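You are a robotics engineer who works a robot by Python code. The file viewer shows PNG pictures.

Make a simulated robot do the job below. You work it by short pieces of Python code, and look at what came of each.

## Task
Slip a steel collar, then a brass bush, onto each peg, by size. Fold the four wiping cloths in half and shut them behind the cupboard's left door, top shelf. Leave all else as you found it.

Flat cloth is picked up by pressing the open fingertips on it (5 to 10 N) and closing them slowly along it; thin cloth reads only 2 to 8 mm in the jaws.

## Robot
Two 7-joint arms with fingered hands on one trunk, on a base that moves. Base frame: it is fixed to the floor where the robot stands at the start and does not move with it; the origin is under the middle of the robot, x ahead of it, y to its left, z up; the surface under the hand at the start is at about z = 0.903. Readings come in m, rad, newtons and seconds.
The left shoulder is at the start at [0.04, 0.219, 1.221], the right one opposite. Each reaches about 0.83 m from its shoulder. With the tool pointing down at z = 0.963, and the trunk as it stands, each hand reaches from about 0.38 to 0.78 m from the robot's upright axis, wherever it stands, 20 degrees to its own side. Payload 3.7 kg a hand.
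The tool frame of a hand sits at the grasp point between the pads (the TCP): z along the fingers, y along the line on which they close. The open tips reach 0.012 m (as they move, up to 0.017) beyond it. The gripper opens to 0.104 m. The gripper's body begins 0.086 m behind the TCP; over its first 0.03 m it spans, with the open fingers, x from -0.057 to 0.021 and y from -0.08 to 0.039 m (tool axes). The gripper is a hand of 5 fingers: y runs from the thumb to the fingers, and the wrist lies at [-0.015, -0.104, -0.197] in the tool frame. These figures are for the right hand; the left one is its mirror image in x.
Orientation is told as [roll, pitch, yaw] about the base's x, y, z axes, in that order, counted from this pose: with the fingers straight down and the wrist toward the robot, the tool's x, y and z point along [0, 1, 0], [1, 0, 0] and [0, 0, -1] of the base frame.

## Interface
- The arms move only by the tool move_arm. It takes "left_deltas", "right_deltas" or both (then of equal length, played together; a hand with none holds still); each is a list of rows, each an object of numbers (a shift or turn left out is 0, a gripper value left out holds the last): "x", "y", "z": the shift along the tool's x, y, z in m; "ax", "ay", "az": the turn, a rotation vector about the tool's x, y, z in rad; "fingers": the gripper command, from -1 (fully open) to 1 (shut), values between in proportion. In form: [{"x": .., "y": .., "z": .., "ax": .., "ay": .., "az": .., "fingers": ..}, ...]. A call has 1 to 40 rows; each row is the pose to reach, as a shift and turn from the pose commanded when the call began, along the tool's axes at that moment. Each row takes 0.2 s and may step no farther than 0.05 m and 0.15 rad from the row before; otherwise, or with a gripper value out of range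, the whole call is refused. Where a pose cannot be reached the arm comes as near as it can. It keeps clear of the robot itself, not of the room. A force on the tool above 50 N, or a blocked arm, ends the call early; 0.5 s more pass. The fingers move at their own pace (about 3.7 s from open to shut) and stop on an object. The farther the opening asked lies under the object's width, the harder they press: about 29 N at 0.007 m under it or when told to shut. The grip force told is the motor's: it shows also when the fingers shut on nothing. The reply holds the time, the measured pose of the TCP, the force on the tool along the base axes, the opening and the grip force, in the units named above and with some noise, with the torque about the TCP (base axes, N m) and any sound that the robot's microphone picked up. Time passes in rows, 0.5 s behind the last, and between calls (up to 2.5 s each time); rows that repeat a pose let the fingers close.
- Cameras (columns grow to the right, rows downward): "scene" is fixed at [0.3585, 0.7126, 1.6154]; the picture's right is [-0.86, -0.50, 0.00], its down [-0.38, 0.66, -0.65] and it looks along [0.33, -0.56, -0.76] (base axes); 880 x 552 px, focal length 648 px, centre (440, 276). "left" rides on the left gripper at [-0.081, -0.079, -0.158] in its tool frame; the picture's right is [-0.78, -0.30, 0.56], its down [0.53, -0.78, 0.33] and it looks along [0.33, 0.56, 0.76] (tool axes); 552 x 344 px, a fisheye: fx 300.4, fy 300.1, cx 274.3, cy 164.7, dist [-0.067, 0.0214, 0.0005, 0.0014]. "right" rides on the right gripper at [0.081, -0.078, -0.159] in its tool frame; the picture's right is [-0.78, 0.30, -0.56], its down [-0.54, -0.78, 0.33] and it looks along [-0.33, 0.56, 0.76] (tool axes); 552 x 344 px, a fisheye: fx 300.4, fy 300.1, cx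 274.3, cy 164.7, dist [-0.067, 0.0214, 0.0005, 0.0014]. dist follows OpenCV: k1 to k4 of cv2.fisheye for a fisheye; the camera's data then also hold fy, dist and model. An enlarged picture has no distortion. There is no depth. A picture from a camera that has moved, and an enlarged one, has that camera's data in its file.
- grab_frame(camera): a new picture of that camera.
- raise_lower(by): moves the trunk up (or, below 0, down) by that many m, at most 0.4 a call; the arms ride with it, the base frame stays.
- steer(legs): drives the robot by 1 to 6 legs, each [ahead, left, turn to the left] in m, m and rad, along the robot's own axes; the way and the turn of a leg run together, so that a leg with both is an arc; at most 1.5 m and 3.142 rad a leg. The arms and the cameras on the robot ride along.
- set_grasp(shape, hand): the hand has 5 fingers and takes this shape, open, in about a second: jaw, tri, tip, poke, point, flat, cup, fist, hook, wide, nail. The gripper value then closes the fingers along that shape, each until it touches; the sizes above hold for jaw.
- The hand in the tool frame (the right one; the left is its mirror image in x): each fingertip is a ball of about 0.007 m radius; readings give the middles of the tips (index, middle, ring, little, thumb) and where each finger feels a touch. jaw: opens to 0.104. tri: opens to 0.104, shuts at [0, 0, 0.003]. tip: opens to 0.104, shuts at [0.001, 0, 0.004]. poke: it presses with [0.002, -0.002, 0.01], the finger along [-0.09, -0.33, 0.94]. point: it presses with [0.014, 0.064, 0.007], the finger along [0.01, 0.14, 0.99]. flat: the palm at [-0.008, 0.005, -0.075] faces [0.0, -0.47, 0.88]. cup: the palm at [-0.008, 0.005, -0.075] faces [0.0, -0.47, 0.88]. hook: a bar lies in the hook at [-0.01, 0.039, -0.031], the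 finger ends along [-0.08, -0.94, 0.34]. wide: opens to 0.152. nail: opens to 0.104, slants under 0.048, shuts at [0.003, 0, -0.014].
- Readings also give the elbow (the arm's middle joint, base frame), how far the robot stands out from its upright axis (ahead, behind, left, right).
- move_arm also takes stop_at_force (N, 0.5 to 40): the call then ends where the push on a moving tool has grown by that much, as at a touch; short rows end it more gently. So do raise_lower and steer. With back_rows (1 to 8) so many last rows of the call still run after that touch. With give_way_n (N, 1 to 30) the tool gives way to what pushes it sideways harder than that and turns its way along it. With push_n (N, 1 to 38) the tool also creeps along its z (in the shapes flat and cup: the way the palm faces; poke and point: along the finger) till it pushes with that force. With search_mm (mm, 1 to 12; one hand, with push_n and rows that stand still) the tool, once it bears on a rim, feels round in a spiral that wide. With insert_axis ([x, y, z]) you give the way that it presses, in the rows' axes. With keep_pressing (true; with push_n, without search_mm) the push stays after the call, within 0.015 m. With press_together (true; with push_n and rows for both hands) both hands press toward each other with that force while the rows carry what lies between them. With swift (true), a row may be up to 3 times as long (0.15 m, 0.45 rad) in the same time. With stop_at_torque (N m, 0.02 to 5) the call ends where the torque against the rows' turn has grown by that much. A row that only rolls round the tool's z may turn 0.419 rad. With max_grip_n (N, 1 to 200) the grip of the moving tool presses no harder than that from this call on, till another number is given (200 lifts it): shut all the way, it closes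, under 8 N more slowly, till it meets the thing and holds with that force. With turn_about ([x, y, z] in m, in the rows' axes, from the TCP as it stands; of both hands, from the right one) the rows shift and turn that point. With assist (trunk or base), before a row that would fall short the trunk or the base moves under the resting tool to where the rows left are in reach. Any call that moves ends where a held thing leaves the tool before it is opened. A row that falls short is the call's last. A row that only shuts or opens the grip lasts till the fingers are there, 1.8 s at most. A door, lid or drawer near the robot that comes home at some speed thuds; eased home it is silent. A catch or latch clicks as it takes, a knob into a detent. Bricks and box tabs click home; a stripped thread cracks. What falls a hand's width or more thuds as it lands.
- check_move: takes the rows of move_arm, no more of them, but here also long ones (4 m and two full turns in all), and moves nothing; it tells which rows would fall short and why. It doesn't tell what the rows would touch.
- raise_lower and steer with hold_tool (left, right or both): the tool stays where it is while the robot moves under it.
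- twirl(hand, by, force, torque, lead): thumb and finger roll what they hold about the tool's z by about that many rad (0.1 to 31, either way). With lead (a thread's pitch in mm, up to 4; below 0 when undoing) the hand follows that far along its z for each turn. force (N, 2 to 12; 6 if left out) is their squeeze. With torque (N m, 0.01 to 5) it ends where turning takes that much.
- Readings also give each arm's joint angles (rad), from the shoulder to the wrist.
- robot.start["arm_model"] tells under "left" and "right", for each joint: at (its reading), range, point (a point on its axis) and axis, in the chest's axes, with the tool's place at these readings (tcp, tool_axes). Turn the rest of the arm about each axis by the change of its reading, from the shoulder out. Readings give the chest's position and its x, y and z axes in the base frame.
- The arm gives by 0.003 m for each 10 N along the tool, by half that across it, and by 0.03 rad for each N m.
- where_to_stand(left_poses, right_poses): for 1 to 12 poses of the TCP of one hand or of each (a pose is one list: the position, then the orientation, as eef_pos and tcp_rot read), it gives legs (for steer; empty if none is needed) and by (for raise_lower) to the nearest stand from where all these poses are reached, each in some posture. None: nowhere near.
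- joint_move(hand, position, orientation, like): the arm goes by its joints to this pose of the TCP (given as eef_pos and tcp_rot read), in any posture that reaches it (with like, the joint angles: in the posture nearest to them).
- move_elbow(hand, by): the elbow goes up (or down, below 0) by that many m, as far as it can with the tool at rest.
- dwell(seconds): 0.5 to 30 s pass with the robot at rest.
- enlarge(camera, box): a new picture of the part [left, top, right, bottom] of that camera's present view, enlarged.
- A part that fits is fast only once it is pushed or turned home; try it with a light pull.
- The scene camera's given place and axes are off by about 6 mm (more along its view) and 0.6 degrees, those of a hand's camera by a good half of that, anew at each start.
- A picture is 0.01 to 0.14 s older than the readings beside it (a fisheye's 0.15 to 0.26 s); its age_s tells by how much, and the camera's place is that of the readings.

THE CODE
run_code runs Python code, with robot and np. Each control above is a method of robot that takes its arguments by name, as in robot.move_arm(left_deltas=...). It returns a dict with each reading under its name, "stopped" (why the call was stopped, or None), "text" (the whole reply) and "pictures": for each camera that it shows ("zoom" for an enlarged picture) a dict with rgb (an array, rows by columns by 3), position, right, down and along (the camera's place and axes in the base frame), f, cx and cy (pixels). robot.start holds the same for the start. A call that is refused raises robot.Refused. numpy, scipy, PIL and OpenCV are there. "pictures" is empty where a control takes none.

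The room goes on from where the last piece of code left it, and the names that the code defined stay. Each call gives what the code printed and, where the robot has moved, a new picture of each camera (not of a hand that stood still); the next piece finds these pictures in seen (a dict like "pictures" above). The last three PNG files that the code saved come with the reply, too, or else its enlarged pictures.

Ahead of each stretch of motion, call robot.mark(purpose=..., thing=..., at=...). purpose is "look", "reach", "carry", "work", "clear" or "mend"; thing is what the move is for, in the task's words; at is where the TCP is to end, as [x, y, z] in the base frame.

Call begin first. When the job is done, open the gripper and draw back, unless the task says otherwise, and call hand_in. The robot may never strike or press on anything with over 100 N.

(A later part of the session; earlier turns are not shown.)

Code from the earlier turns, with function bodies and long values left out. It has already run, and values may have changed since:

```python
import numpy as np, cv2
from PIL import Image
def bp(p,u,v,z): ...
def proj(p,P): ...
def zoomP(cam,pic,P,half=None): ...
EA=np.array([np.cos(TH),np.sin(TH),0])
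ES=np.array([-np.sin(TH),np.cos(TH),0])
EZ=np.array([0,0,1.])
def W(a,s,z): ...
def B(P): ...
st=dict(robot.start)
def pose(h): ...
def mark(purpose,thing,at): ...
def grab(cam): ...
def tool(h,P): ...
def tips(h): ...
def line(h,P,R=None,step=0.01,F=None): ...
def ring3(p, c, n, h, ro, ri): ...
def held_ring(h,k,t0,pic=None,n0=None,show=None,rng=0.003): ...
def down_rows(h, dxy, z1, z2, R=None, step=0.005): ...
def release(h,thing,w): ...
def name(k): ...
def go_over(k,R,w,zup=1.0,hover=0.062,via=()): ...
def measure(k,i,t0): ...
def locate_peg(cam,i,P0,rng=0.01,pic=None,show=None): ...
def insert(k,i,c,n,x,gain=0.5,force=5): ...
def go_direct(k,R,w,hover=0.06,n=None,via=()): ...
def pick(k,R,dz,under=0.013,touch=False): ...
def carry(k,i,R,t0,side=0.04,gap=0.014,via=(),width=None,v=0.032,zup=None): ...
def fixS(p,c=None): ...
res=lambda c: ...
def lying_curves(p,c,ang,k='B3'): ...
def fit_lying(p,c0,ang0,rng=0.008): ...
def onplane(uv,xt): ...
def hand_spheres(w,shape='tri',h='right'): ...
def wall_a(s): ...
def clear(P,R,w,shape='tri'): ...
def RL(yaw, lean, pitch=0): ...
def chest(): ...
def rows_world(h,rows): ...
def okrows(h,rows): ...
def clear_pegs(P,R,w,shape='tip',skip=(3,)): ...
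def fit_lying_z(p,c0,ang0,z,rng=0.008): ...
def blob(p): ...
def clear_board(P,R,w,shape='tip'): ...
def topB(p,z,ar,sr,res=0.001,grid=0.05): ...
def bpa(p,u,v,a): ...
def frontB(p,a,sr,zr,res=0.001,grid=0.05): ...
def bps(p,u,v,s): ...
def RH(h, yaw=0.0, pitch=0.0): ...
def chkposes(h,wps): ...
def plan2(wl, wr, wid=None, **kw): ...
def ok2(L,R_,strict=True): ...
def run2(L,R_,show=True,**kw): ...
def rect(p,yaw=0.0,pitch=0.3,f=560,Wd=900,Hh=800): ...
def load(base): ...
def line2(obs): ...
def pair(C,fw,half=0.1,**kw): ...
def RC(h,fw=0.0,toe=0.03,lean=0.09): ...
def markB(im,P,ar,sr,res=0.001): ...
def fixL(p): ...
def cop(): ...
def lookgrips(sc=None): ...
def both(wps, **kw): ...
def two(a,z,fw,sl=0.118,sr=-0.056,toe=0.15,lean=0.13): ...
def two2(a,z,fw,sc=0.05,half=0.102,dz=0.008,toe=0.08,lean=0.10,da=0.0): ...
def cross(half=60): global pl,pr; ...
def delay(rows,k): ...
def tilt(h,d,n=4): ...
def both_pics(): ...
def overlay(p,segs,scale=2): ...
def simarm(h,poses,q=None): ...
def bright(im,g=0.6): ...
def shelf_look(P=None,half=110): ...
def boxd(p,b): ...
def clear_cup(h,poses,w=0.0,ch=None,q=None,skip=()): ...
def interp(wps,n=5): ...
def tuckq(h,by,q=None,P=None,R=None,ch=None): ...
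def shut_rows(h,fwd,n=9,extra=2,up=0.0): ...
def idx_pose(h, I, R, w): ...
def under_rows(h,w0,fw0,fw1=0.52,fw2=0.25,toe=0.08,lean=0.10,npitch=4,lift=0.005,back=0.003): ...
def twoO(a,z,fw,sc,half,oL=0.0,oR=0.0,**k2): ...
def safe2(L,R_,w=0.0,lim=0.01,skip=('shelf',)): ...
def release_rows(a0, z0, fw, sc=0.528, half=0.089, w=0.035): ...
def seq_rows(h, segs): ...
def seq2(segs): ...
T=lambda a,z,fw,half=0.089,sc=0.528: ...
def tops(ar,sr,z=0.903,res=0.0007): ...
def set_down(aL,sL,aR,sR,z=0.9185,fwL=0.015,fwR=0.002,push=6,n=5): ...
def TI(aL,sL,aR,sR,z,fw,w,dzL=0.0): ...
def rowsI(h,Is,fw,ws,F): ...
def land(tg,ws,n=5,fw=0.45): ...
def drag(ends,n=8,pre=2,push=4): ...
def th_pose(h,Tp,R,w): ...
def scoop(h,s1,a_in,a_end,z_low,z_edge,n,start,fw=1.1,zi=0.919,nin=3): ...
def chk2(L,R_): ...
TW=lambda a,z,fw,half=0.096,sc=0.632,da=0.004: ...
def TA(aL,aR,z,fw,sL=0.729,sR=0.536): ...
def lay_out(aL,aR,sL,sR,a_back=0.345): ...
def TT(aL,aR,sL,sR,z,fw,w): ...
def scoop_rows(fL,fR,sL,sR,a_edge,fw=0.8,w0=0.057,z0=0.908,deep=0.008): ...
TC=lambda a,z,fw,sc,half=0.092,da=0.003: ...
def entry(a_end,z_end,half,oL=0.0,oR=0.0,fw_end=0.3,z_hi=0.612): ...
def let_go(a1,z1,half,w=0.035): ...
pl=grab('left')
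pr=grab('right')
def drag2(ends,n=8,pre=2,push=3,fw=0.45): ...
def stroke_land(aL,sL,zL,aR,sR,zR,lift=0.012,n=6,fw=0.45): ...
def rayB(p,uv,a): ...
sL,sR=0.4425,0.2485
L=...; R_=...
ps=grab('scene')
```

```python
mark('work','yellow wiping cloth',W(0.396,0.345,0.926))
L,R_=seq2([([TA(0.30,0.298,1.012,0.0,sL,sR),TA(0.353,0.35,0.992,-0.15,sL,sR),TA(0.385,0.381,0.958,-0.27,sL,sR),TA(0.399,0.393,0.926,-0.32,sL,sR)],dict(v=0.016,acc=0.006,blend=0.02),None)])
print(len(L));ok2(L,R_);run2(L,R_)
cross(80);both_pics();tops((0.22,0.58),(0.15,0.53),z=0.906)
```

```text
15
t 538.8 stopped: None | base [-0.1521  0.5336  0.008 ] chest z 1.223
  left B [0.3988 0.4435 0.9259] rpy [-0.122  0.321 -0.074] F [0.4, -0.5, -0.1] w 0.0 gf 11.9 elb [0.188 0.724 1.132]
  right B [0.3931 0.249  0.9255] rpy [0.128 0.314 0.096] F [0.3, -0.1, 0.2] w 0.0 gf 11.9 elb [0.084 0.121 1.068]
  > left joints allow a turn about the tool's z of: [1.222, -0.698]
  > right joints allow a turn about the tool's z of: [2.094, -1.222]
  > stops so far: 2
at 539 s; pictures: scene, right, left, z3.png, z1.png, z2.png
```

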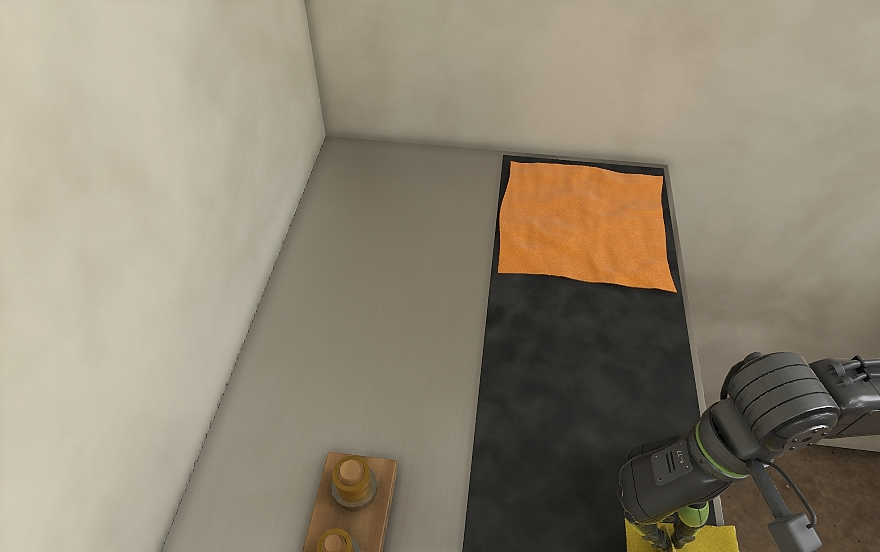

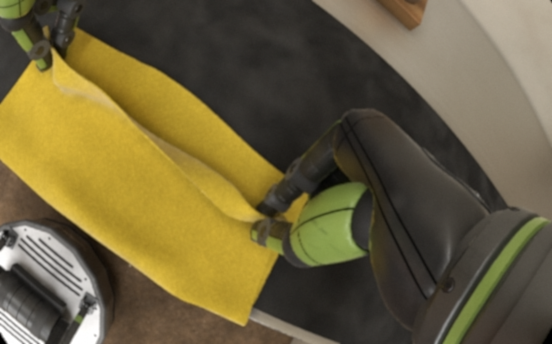

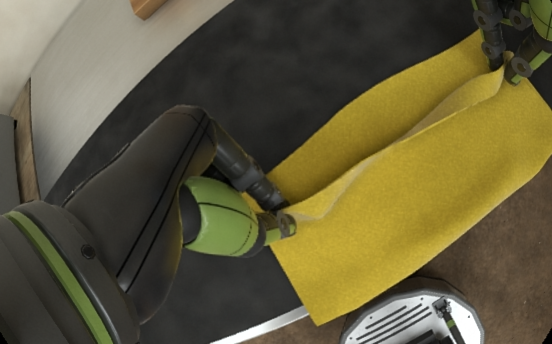

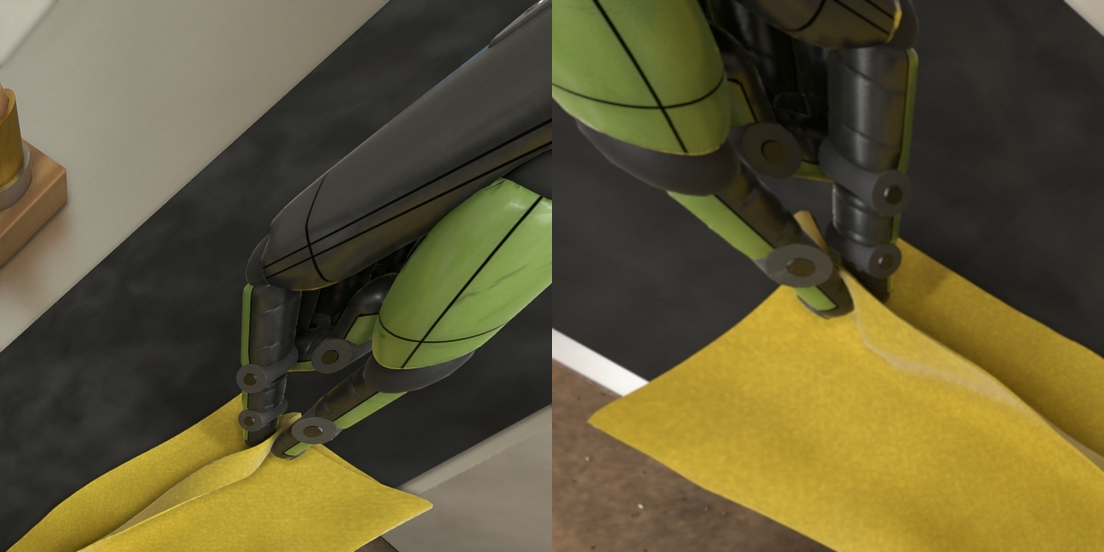

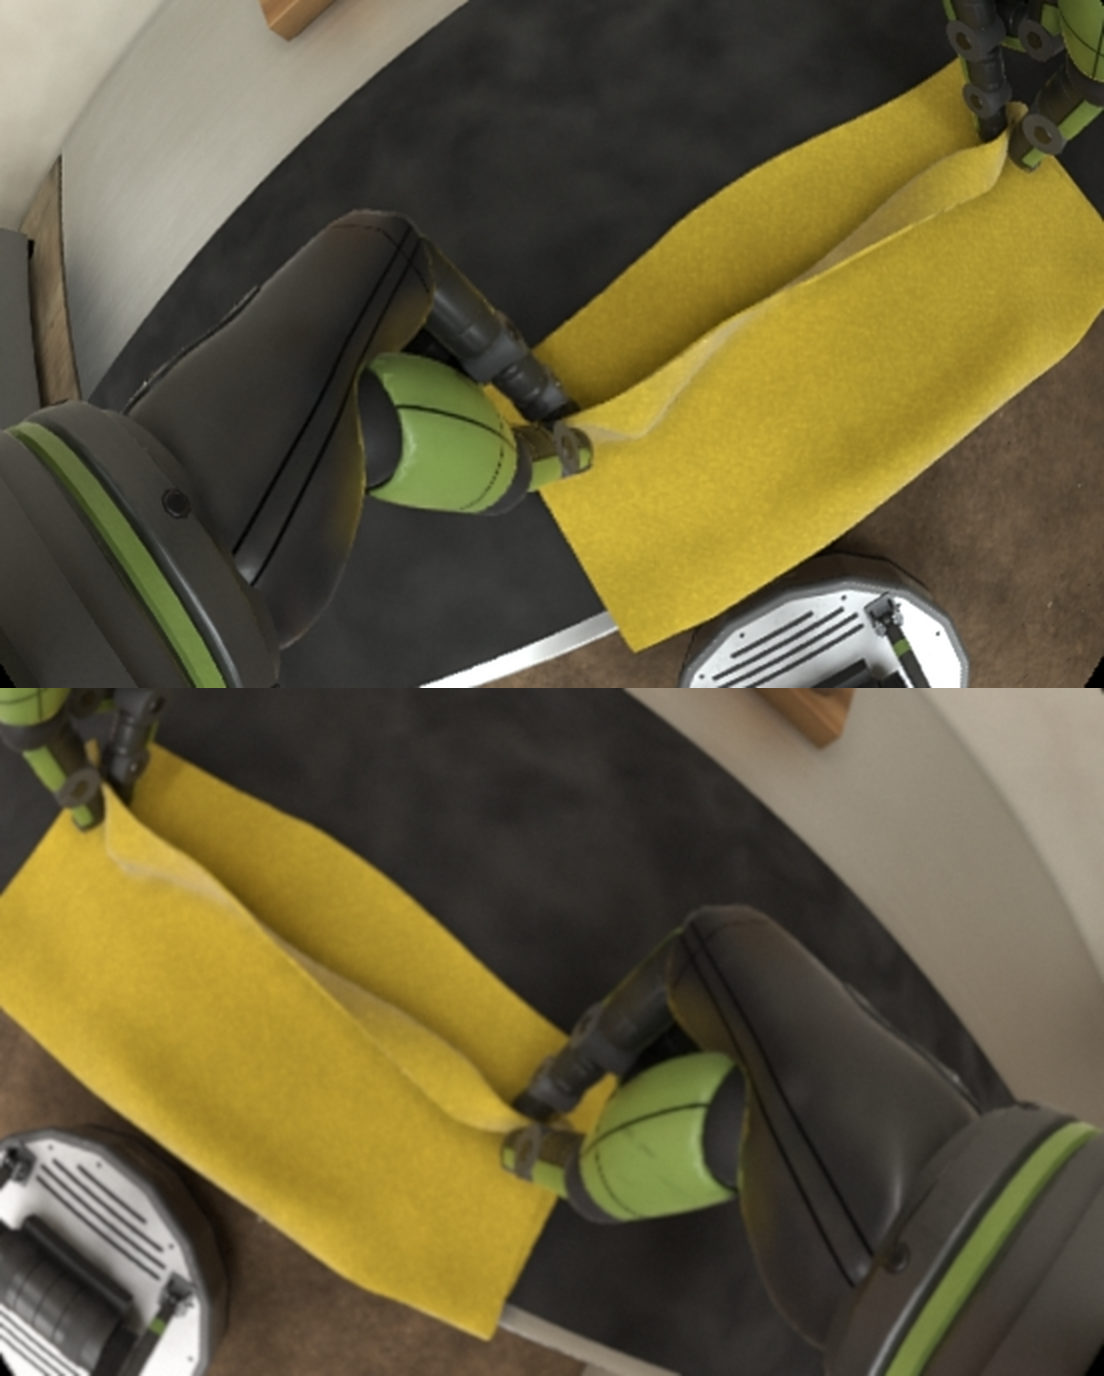

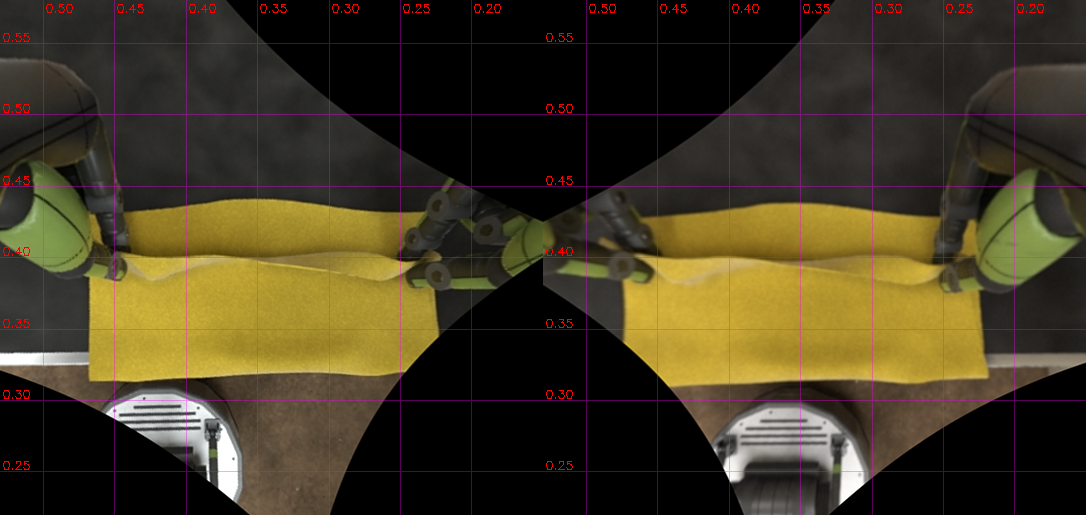

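```python
mark('work','yellow wiping cloth',W(0.345,0.345,0.975))
L,R_=lay_out(0.459,0.456,sL,sR)
print(len(L));ok2(L,R_);run2(L,R_)
cross(80);both_pics();tops((0.22,0.58),(0.15,0.53),z=0.907)
```

```text
19
t 544.1 stopped: None | base [-0.1521  0.5336  0.008 ] chest z 1.2226
  left B [0.3454 0.4432 0.9749] rpy [-0.079 -0.295 -0.07 ] F [0.3, -0.6, -0.3] w 0.0585 gf 0.1 elb [0.194 0.779 1.151]
  right B [0.3449 0.2492 0.9761] rpy [ 0.075 -0.295  0.093] F [0.1, 0.2, -0.2] w 0.0585 gf 0.2 elb [-0.048  0.051  1.061]
  > left joints allow a turn about the tool's z of: [1.222, -1.745]
  > right joints allow a turn about the tool's z of: [1.222, -3.665]
  > stops so far: 2
at 544 s; pictures: scene, right, left, z3.png, z1.png, z2.png
```

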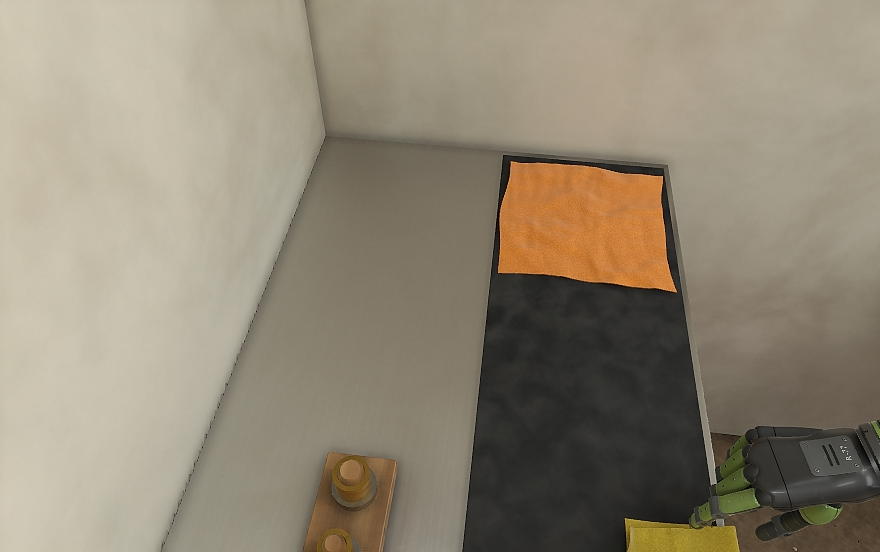

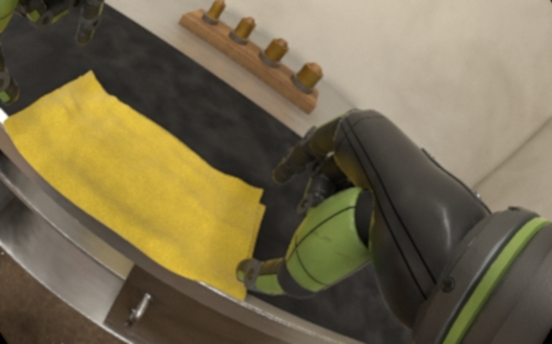

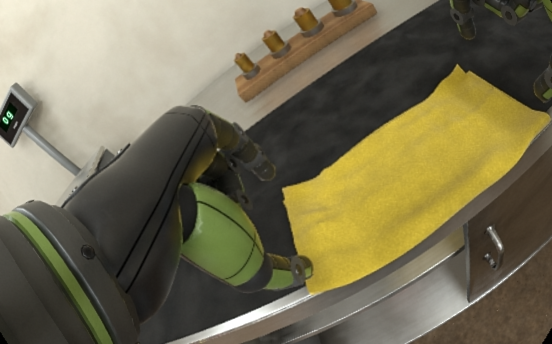

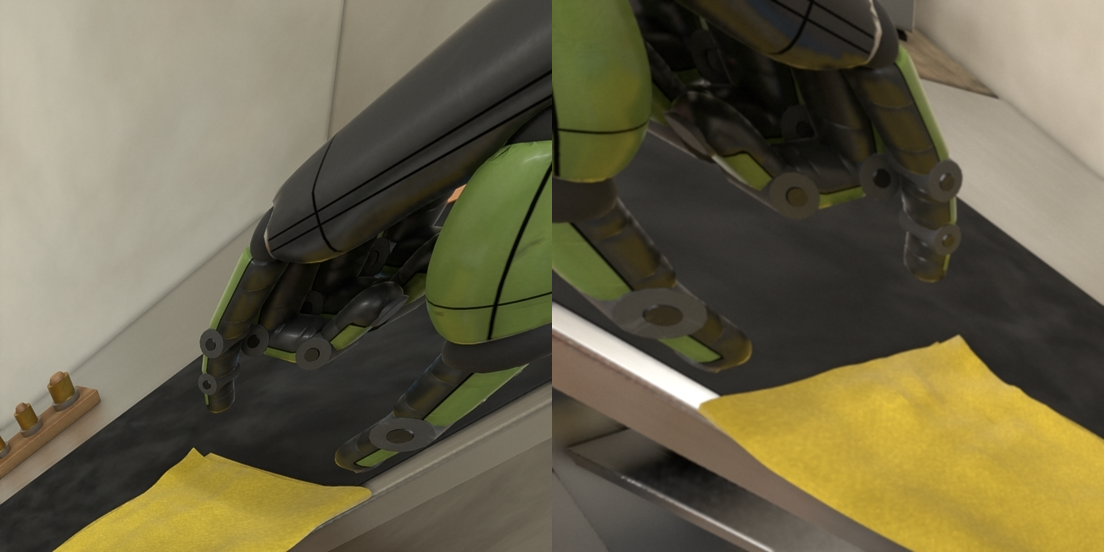

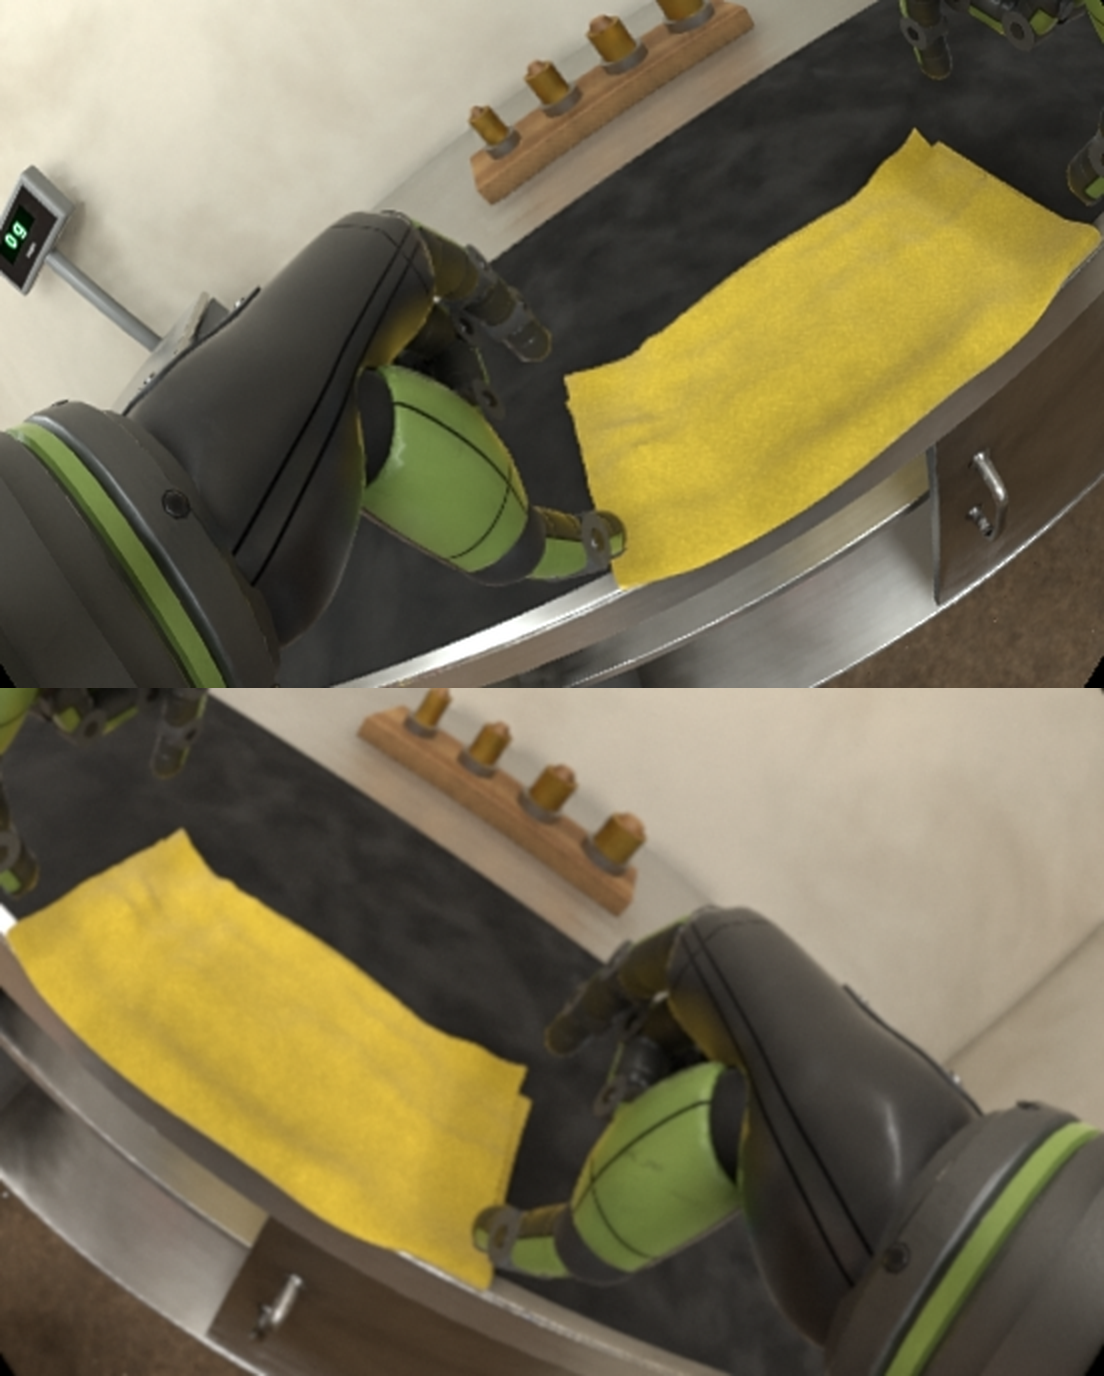

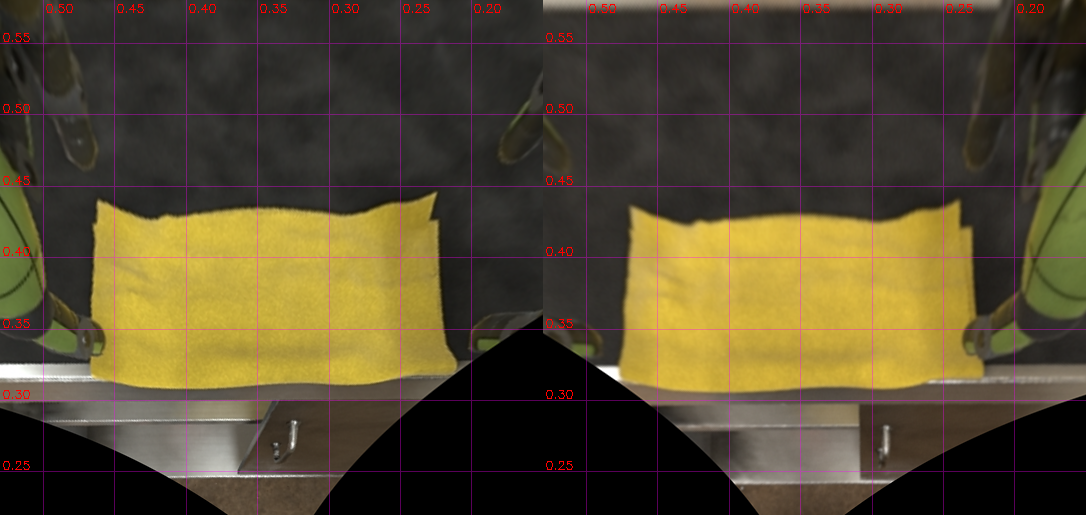

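```python
sL,sR=0.437,0.260
mark('reach','yellow wiping cloth',W(0.32,0.348,0.919))
L,R_=seq2([([TA(0.304,0.304,0.948,0.6,sL,sR),TA(0.303,0.303,0.912,0.8,sL,sR)],dict(v=0.02,acc=0.008,blend=0.015),None)])
print(len(L));ok2(L,R_);run2(L,R_)
for h in ('left','right'): print(h,B(tips(h)[0]).round(4),B(tips(h)[4]).round(4))
cross(60);both_pics()
a_=zoomP('left',pl,W(0.315,sL,0.905),55);b_=zoomP('right',pr,W(0.315,sR,0.905),55)
Image.fromarray(np.hstack([a_['rgb'],b_['rgb']])).save('z2.png')
```

```text
7
t 545.9 stopped: None | base [-0.1521  0.5336  0.008 ] chest z 1.223
  left B [0.302  0.4357 0.912 ] rpy [-0.016 -0.803 -0.105] F [0.1, -0.4, -0.2] w 0.0585 gf 0.0 elb [0.164 0.745 1.071]
  right B [0.3019 0.2597 0.9118] rpy [ 0.023 -0.791  0.122] F [0.1, -0.1, -0.9] w 0.0585 gf 0.1 elb [-0.191  0.137  0.974]
  > left joints allow a turn about the tool's z of: [2.269, -1.047]
  > right joints allow a turn about the tool's z of: [0.873, -4.887]
  > stops so far: 2
left [0.331  0.4329 0.9361] [0.2781 0.438  0.8828]
right [0.3308 0.263  0.9354] [0.2771 0.2567 0.883 ]
at 546 s; pictures: scene, right, left, z3.png, z1.png, z2.png
```

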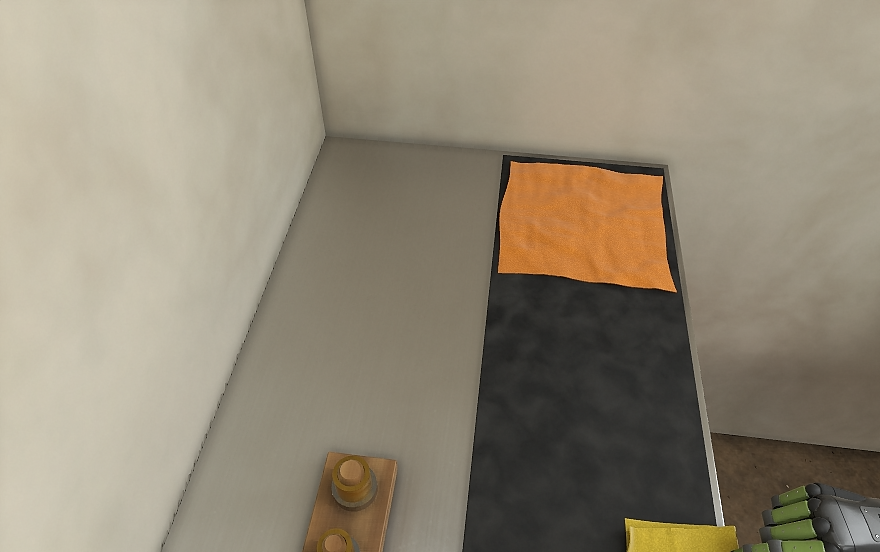

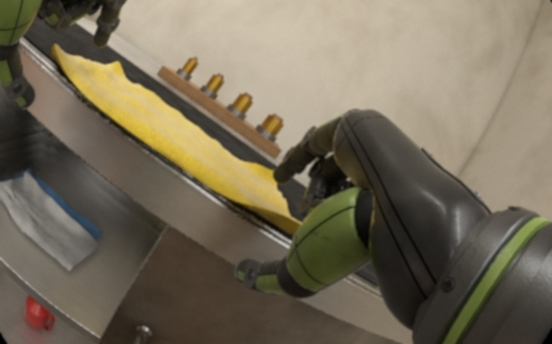

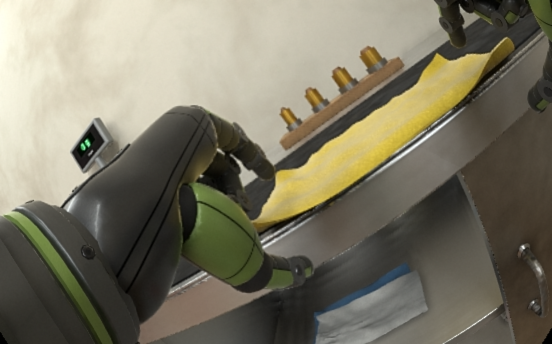

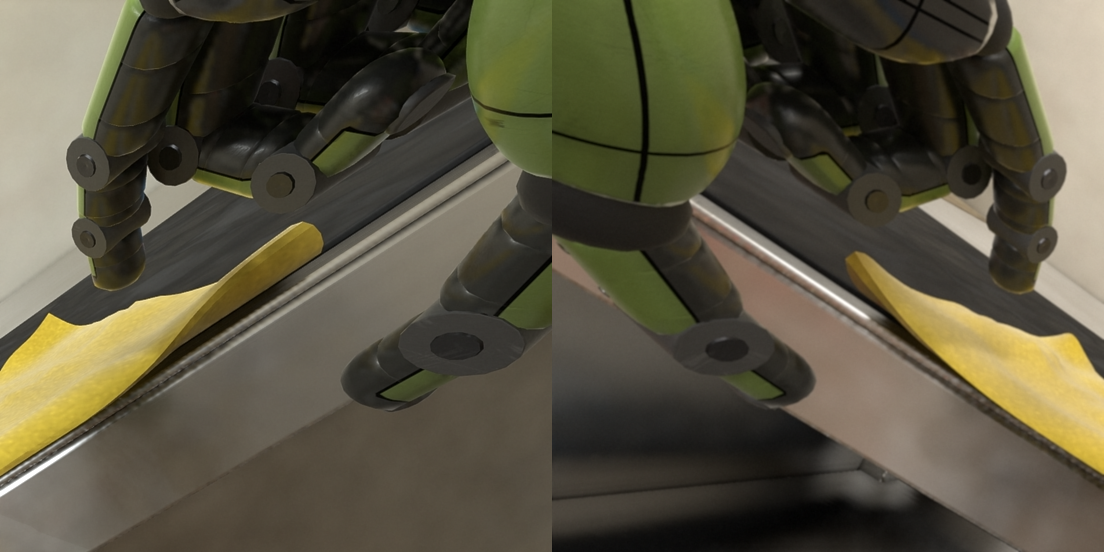

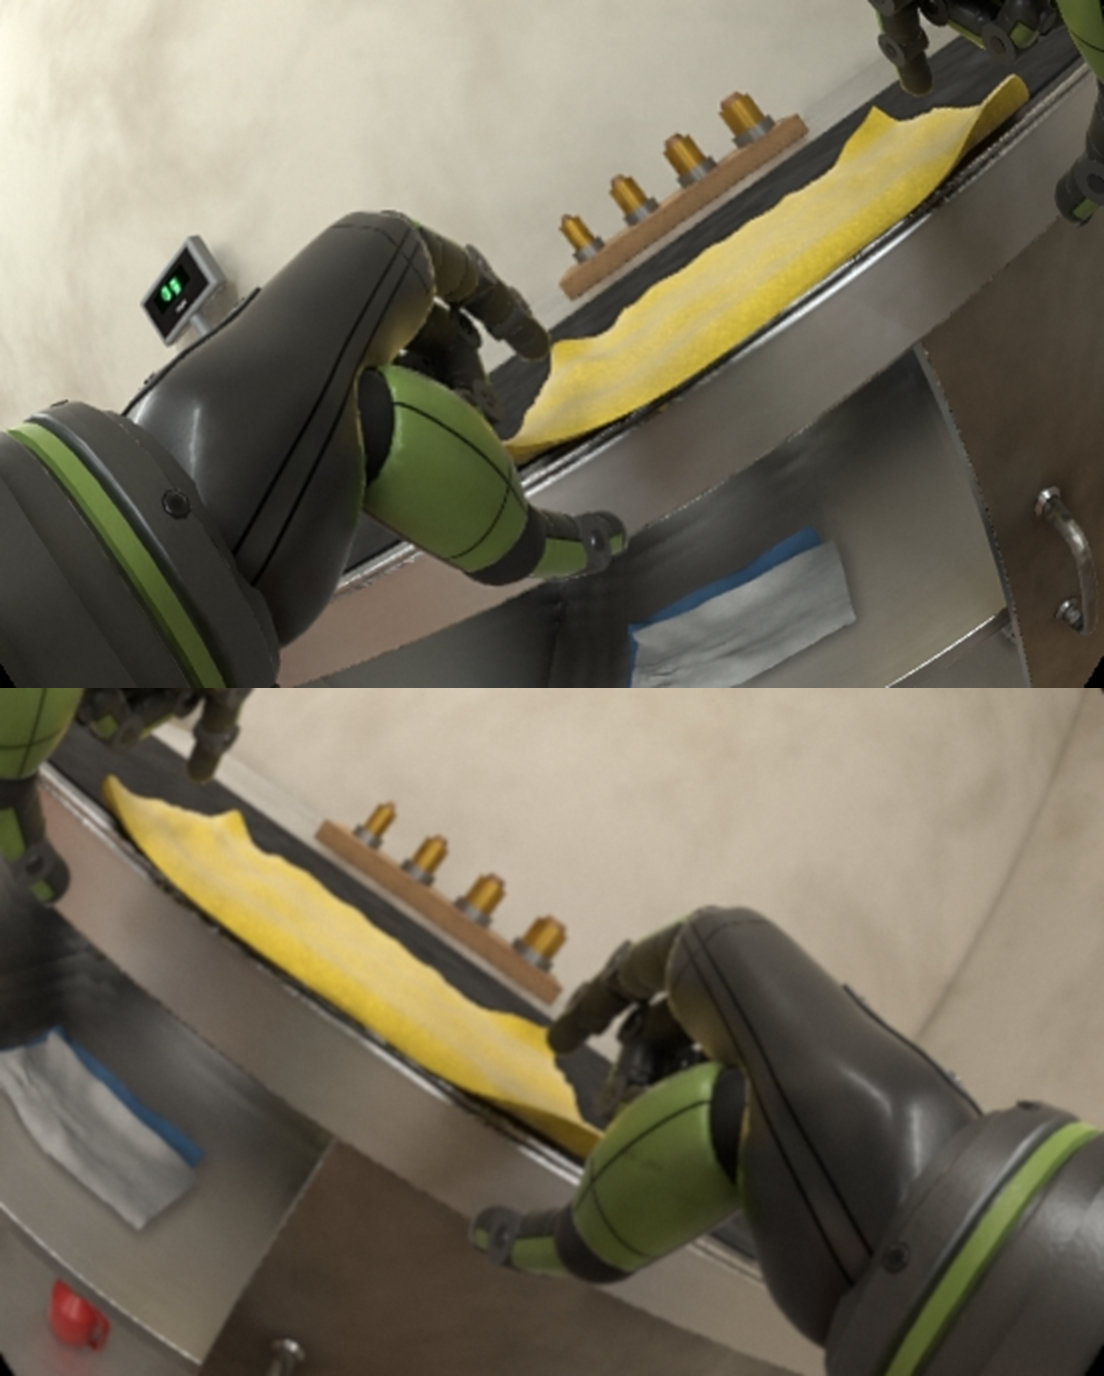

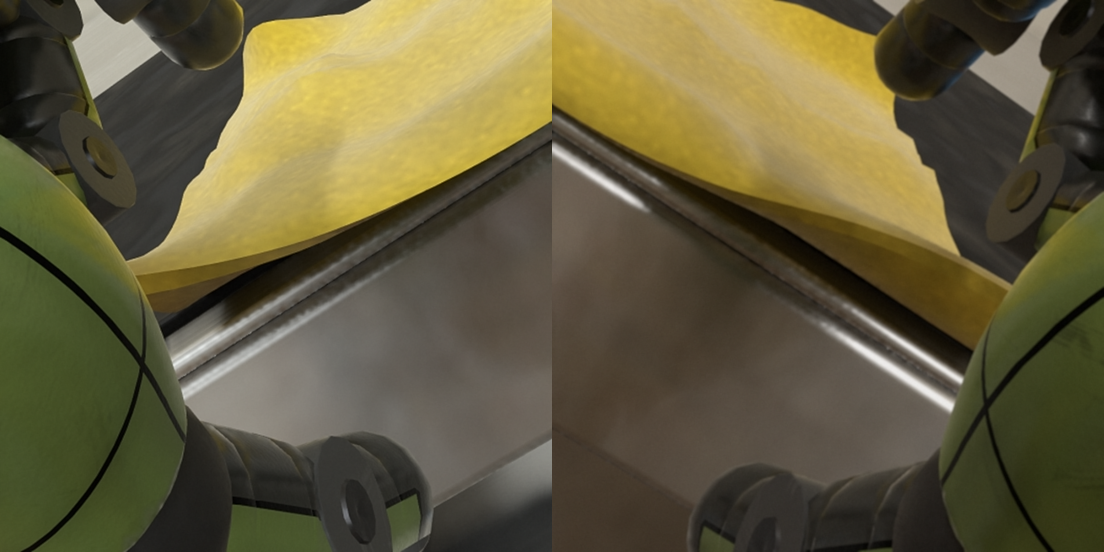

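```python
def face(p,a,sr,zr,res=0.0002):
    zz=np.arange(zr[1],zr[0],-res); ss=np.arange(sr[1],sr[0],-res)
    Z,S_=np.meshgrid(zz,ss,indexing='ij'); P=a*EA+S_[...,None]*ES+Z[...,None]*EZ
    uv=proj(p,P).astype(np.float32); im=cv2.remap(p['rgb'],uv[...,0],uv[...,1],cv2.INTER_CUBIC).copy();ov=im.copy()
    for z in np.arange(np.ceil(zr[0]/0.01)*0.01,zr[1],0.01):
        i=int(round((zr[1]-z)/res)); cv2.line(ov,(0,i),(im.shape[1],i),(255,0,255),1); cv2.putText(im,'%.2f'%z,(2,i-2),0,0.4,(255,0,0),1);cv2.putText(ov,'%.2f'%z,(2,i-2),0,0.4,(255,0,0),1)
    for s in np.arange(np.ceil(sr[0]/0.02)*0.02,sr[1],0.02):
        j=int(round((sr[1]-s)/res)); cv2.line(ov,(j,0),(j,im.shape[0]),(255,0,255),1); cv2.putText(im,'%.2f'%s,(j+2,12),0,0.4,(255,0,0),1);cv2.putText(ov,'%.2f'%s,(j+2,12),0,0.4,(255,0,0),1)
    return (0.65*im+0.35*ov).astype(np.uint8)
Image.fromarray(np.hstack([face(a_,0.318,(0.39,0.49),(0.865,0.945)),face(b_,0.318,(0.205,0.305),(0.865,0.945))])).save('z2.png')
print(B(pl['position']),B(pr['position']))
for h,p in (('left',a_),('right',b_)):
    print(h,proj(p,tips(h)[4]),proj(p,tips(h)[0]))
```

```text
[0.1249 0.3741 0.9671] [0.124  0.3164 0.9684]
left [352.5264 526.7833] [186.891   48.6021]
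right [213.6082 536.966 ] [375.6861  56.9516]
at 546 s; pictures: z2.png
```

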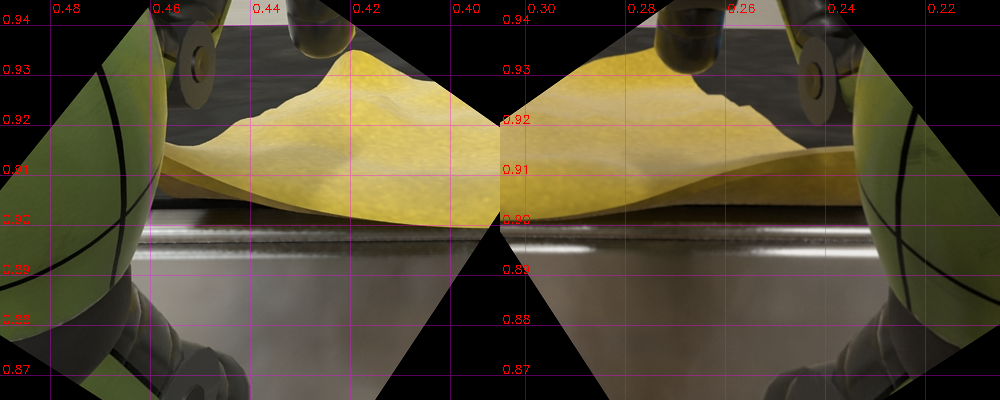

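```python
def TAz(aL,aR,z,fw,sL,sR,dzL=0.0,dzR=0.0): return (W(aL,sL,z+dzL),RC('left',fw,0.08,0.10)),(W(aR,sR,z+dzR),RC('right',fw,0.08,0.10))
def scoop2(fL,fR,sL,sR,dzL=0.004,dzR=0.001,fw=0.8,w0=0.0585,z0=0.908,deep=0.008):
    P_=lambda da,z: TAz(fL+da,fR+da,z,fw,sL,sR,dzL,dzR)
    segs=[];n=int(np.ceil(w0/0.0056))
    P0=[pose(h)[0] for h in ('left','right')]
    for k in range(n+1):
        D=max(0,w0-0.0056*(k+1))+0.015
        tg=P_(np.interp(D,[0.015,0.022,0.03],[deep,0.003,-0.001]),np.interp(D,[0.015,0.022,0.03,0.055],[0.919,0.918,0.915,z0]))
        t=min(1,(k+1)/4);t=t*t*(3-2*t)
        tg=tuple((p0+(q[0]-p0)*t,q[1]) for p0,q in zip(P0,tg))
        segs.append(([tg],dict(n=1,nmin=1),None))
    segs.append(segs[-1])
    L,R_=seq2(segs)
    for rows in (L,R_):
        for q in rows: q['fingers']=1.0
    return L,R_
sL,sR=0.444,0.251
mark('reach','yellow wiping cloth',W(0.328,0.348,0.92))
L,R_=scoop2(0.320,0.320,sL,sR)
print(len(L));ok2(L,R_);run2(L,R_,max_grip_n=12)
for h in ('left','right'): print(h,B(tips(h)[0]).round(4),B(tips(h)[4]).round(4))
cross(50);both_pics()
```

```text
13
t 549.0 stopped: None | base [-0.1521  0.5336  0.008 ] chest z 1.2227
  left B [0.328  0.4452 0.9229] rpy [-0.017 -0.792 -0.104] F [0.1, -0.5, -0.2] w 0.0 gf 12.3 elb [0.164 0.765 1.071]
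  right B [0.3284 0.2512 0.9209] rpy [ 0.01  -0.799  0.13 ] F [-0.2, -0.3, -0.6] w 0.0 gf 12.2 elb [-0.165  0.125  0.975]
  > left joints allow a turn about the tool's z of: [2.094, -1.222]
  > right joints allow a turn about the tool's z of: [0.873, -4.712]
  > stops so far: 2
left [0.3356 0.4417 0.9239] [0.3243 0.445  0.9151]
right [0.3346 0.2546 0.9208] [0.3245 0.2515 0.9112]
at 549 s; pictures: scene, right, left, z3.png, z1.png
```

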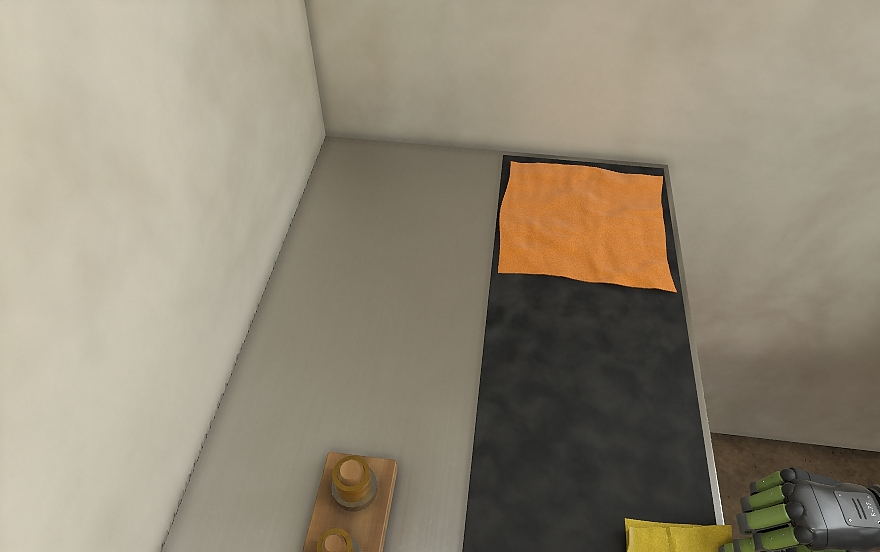

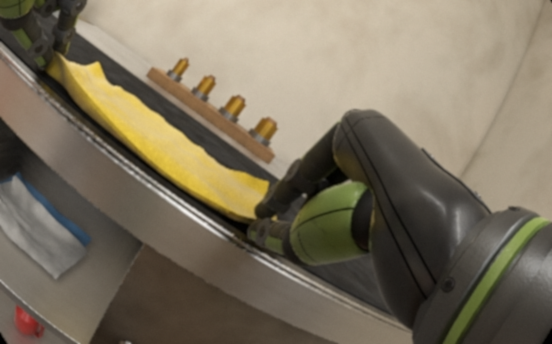

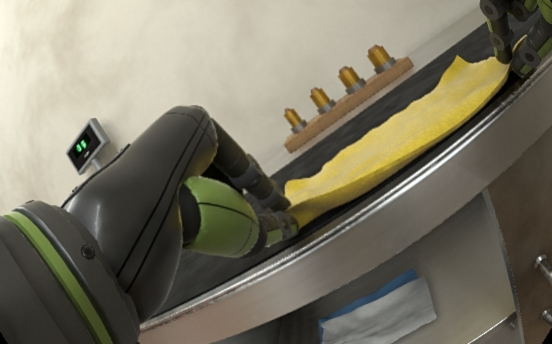

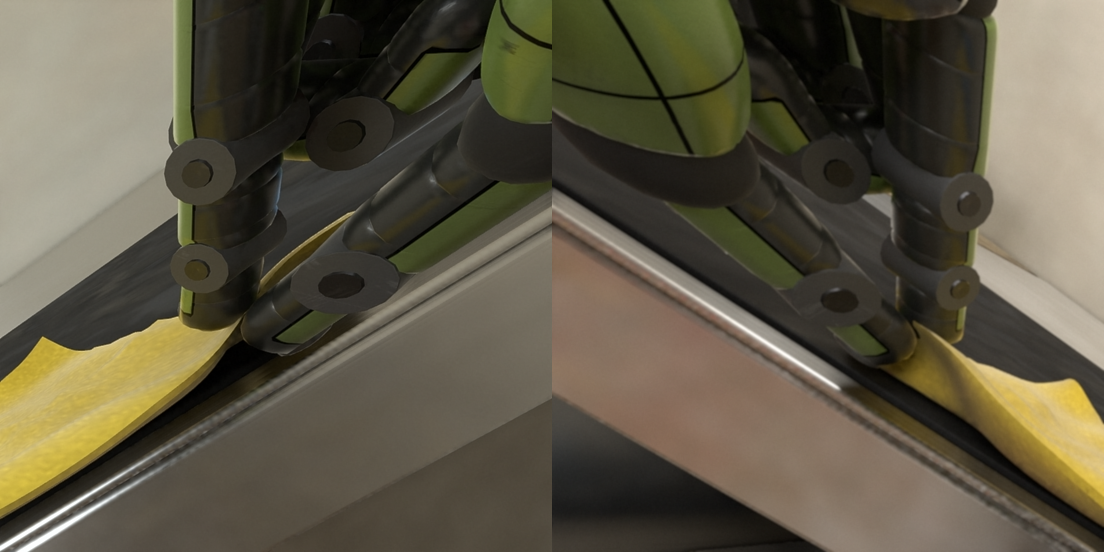

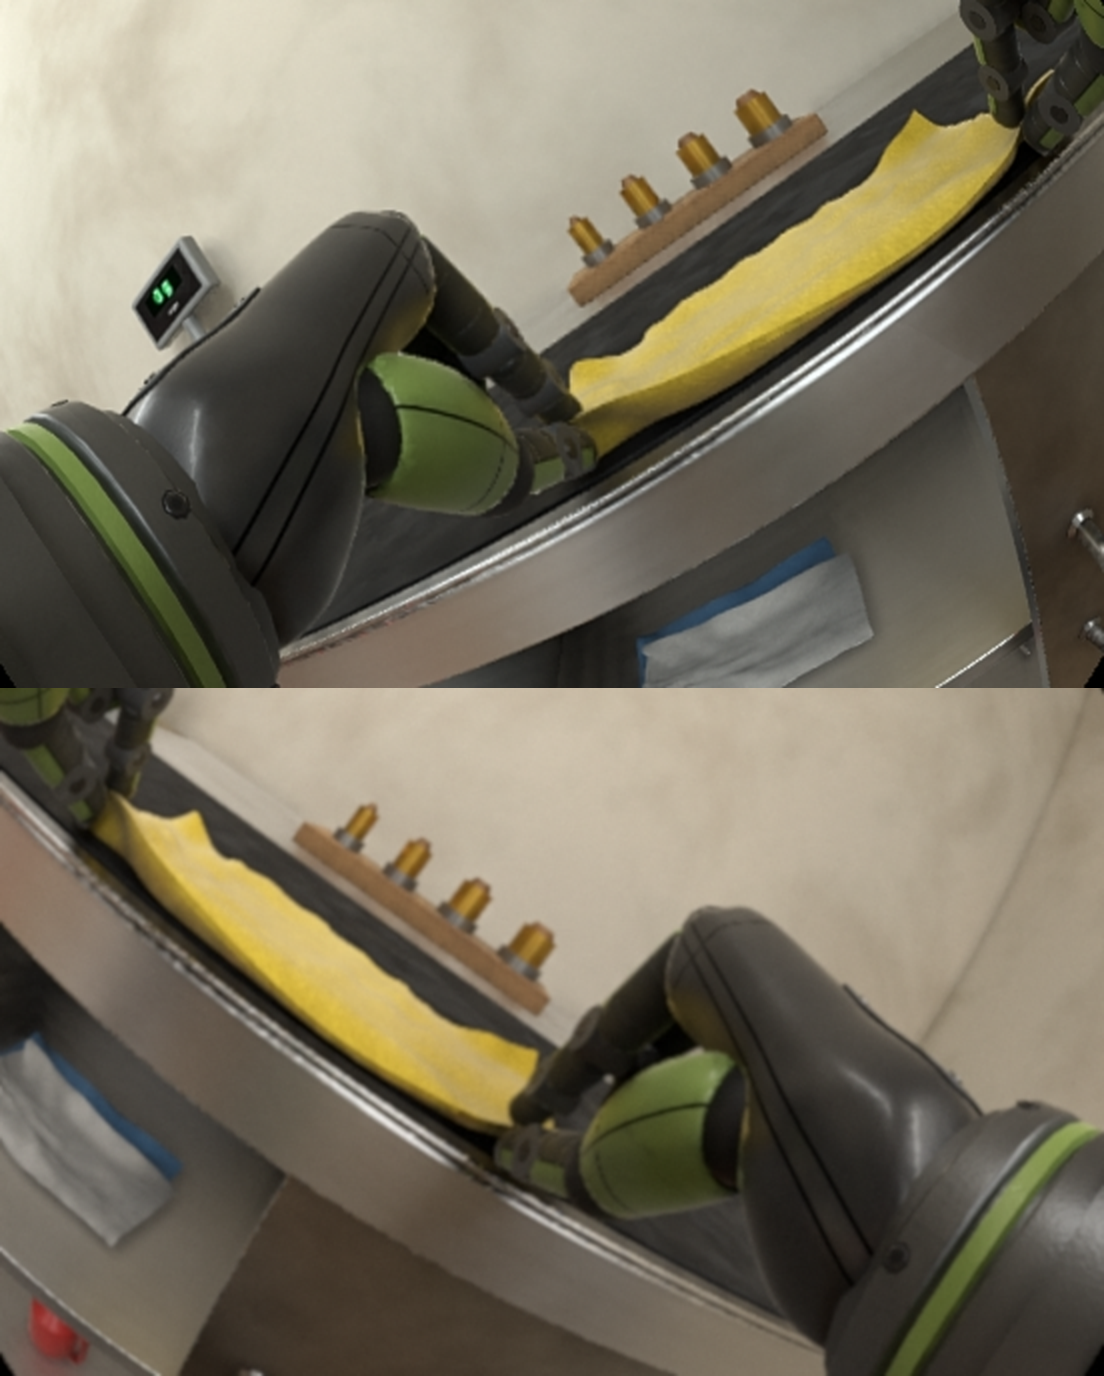

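```python
a_=zoomP('left',pl,pose('left')[0],46);b_=zoomP('right',pr,pose('right')[0],46)
c_=zoomP('left',pl,pose('right')[0],28);d_=zoomP('right',pr,pose('left')[0],28)
Image.fromarray(np.vstack([np.hstack([bright(a_)['rgb'] if isinstance(bright(a_),dict) else bright(a_),bright(b_)['rgb'] if isinstance(bright(b_),dict) else bright(b_)]),np.hstack([d_['rgb'],c_['rgb']])])).save('z2.png')
print(st['left_touch'] if 'left_touch' in st else None,st.get('right_touch'))
```

```text
Traceback (most recent call last):
  File "code204", line 3, in <module>
    Image.fromarray(np.vstack([np.hstack([bright(a_)['rgb'] if isinstance(bright(a_),dict) else bright(a_),bright(b_)['rgb'] if isinstance(bright(b_),dict) else bright(b_)]),np.hstack([d_['rgb'],c_['rgb']])])).save('z2.png')
                                                                          ~~~~~~^^^^
  File "code144", line 2, in bright
    def bright(im,g=0.6): return (255*(im/255.)**g).astype(np.uint8)
                                       ~~^~~~~
TypeError: unsupported operand type(s) for /: 'dict' and 'float'
at 549 s; pictures: 972_zoom.png, 973_zoom.png, 974_zoom.png
```

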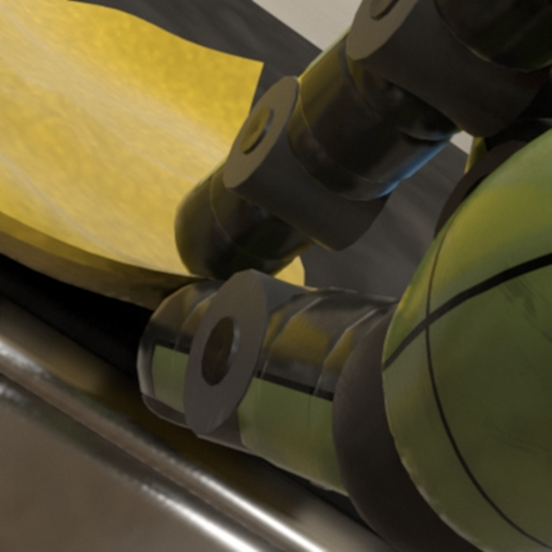

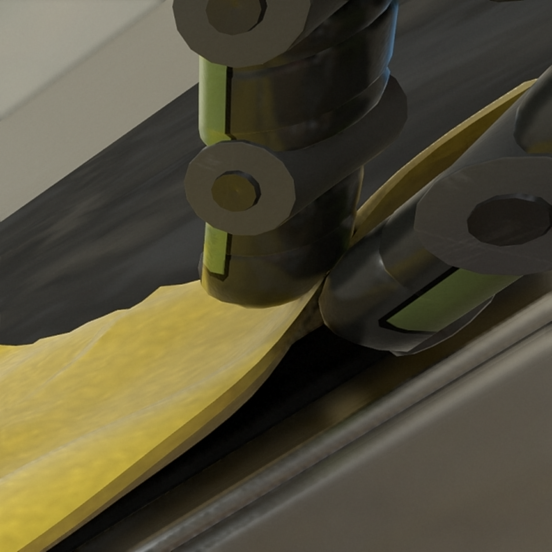

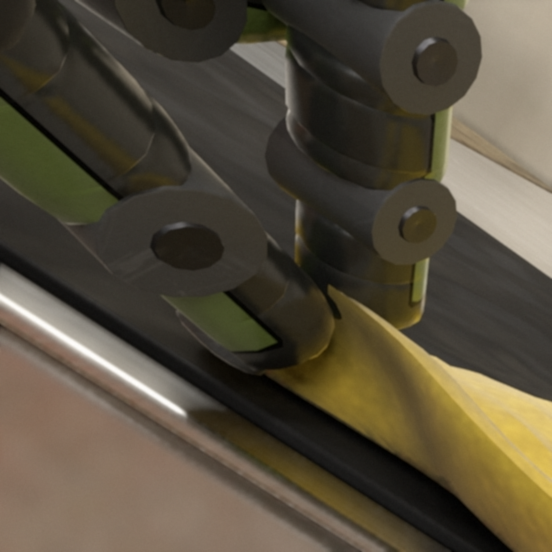

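```python
mark('work','yellow wiping cloth',W(0.307,0.348,0.922))
L,R_=seq2([([TAz(0.306,0.308,0.921,0.8,0.445,0.251,0.003,0.0)],dict(n=4),None)])
print(len(L));ok2(L,R_);run2(L,R_)
cross(50);both_pics()
c_=zoomP('left',pl,pose('right')[0],32);d_=zoomP('right',pr,pose('left')[0],32)
Image.fromarray(np.hstack([d_['rgb'],c_['rgb']])).save('z2.png')
```

```text
4
t 550.5 stopped: None | base [-0.1521  0.5336  0.008 ] chest z 1.2225
  left B [0.3069 0.445  0.9241] rpy [-0.014 -0.799 -0.107] F [0.1, -0.8, -0.1] w 0.0 gf 12.1 elb [0.155 0.767 1.055]
  right B [0.3082 0.2502 0.9202] rpy [ 0.026 -0.798  0.118] F [0.2, -0.1, -0.7] w 0.0 gf 12.2 elb [-0.185  0.127  0.979]
  > left joints allow a turn about the tool's z of: [2.269, -1.047]
  > right joints allow a turn about the tool's z of: [0.873, -4.712]
  > stops so far: 2
at 550 s; pictures: scene, right, left, z3.png, z1.png, z2.png
```

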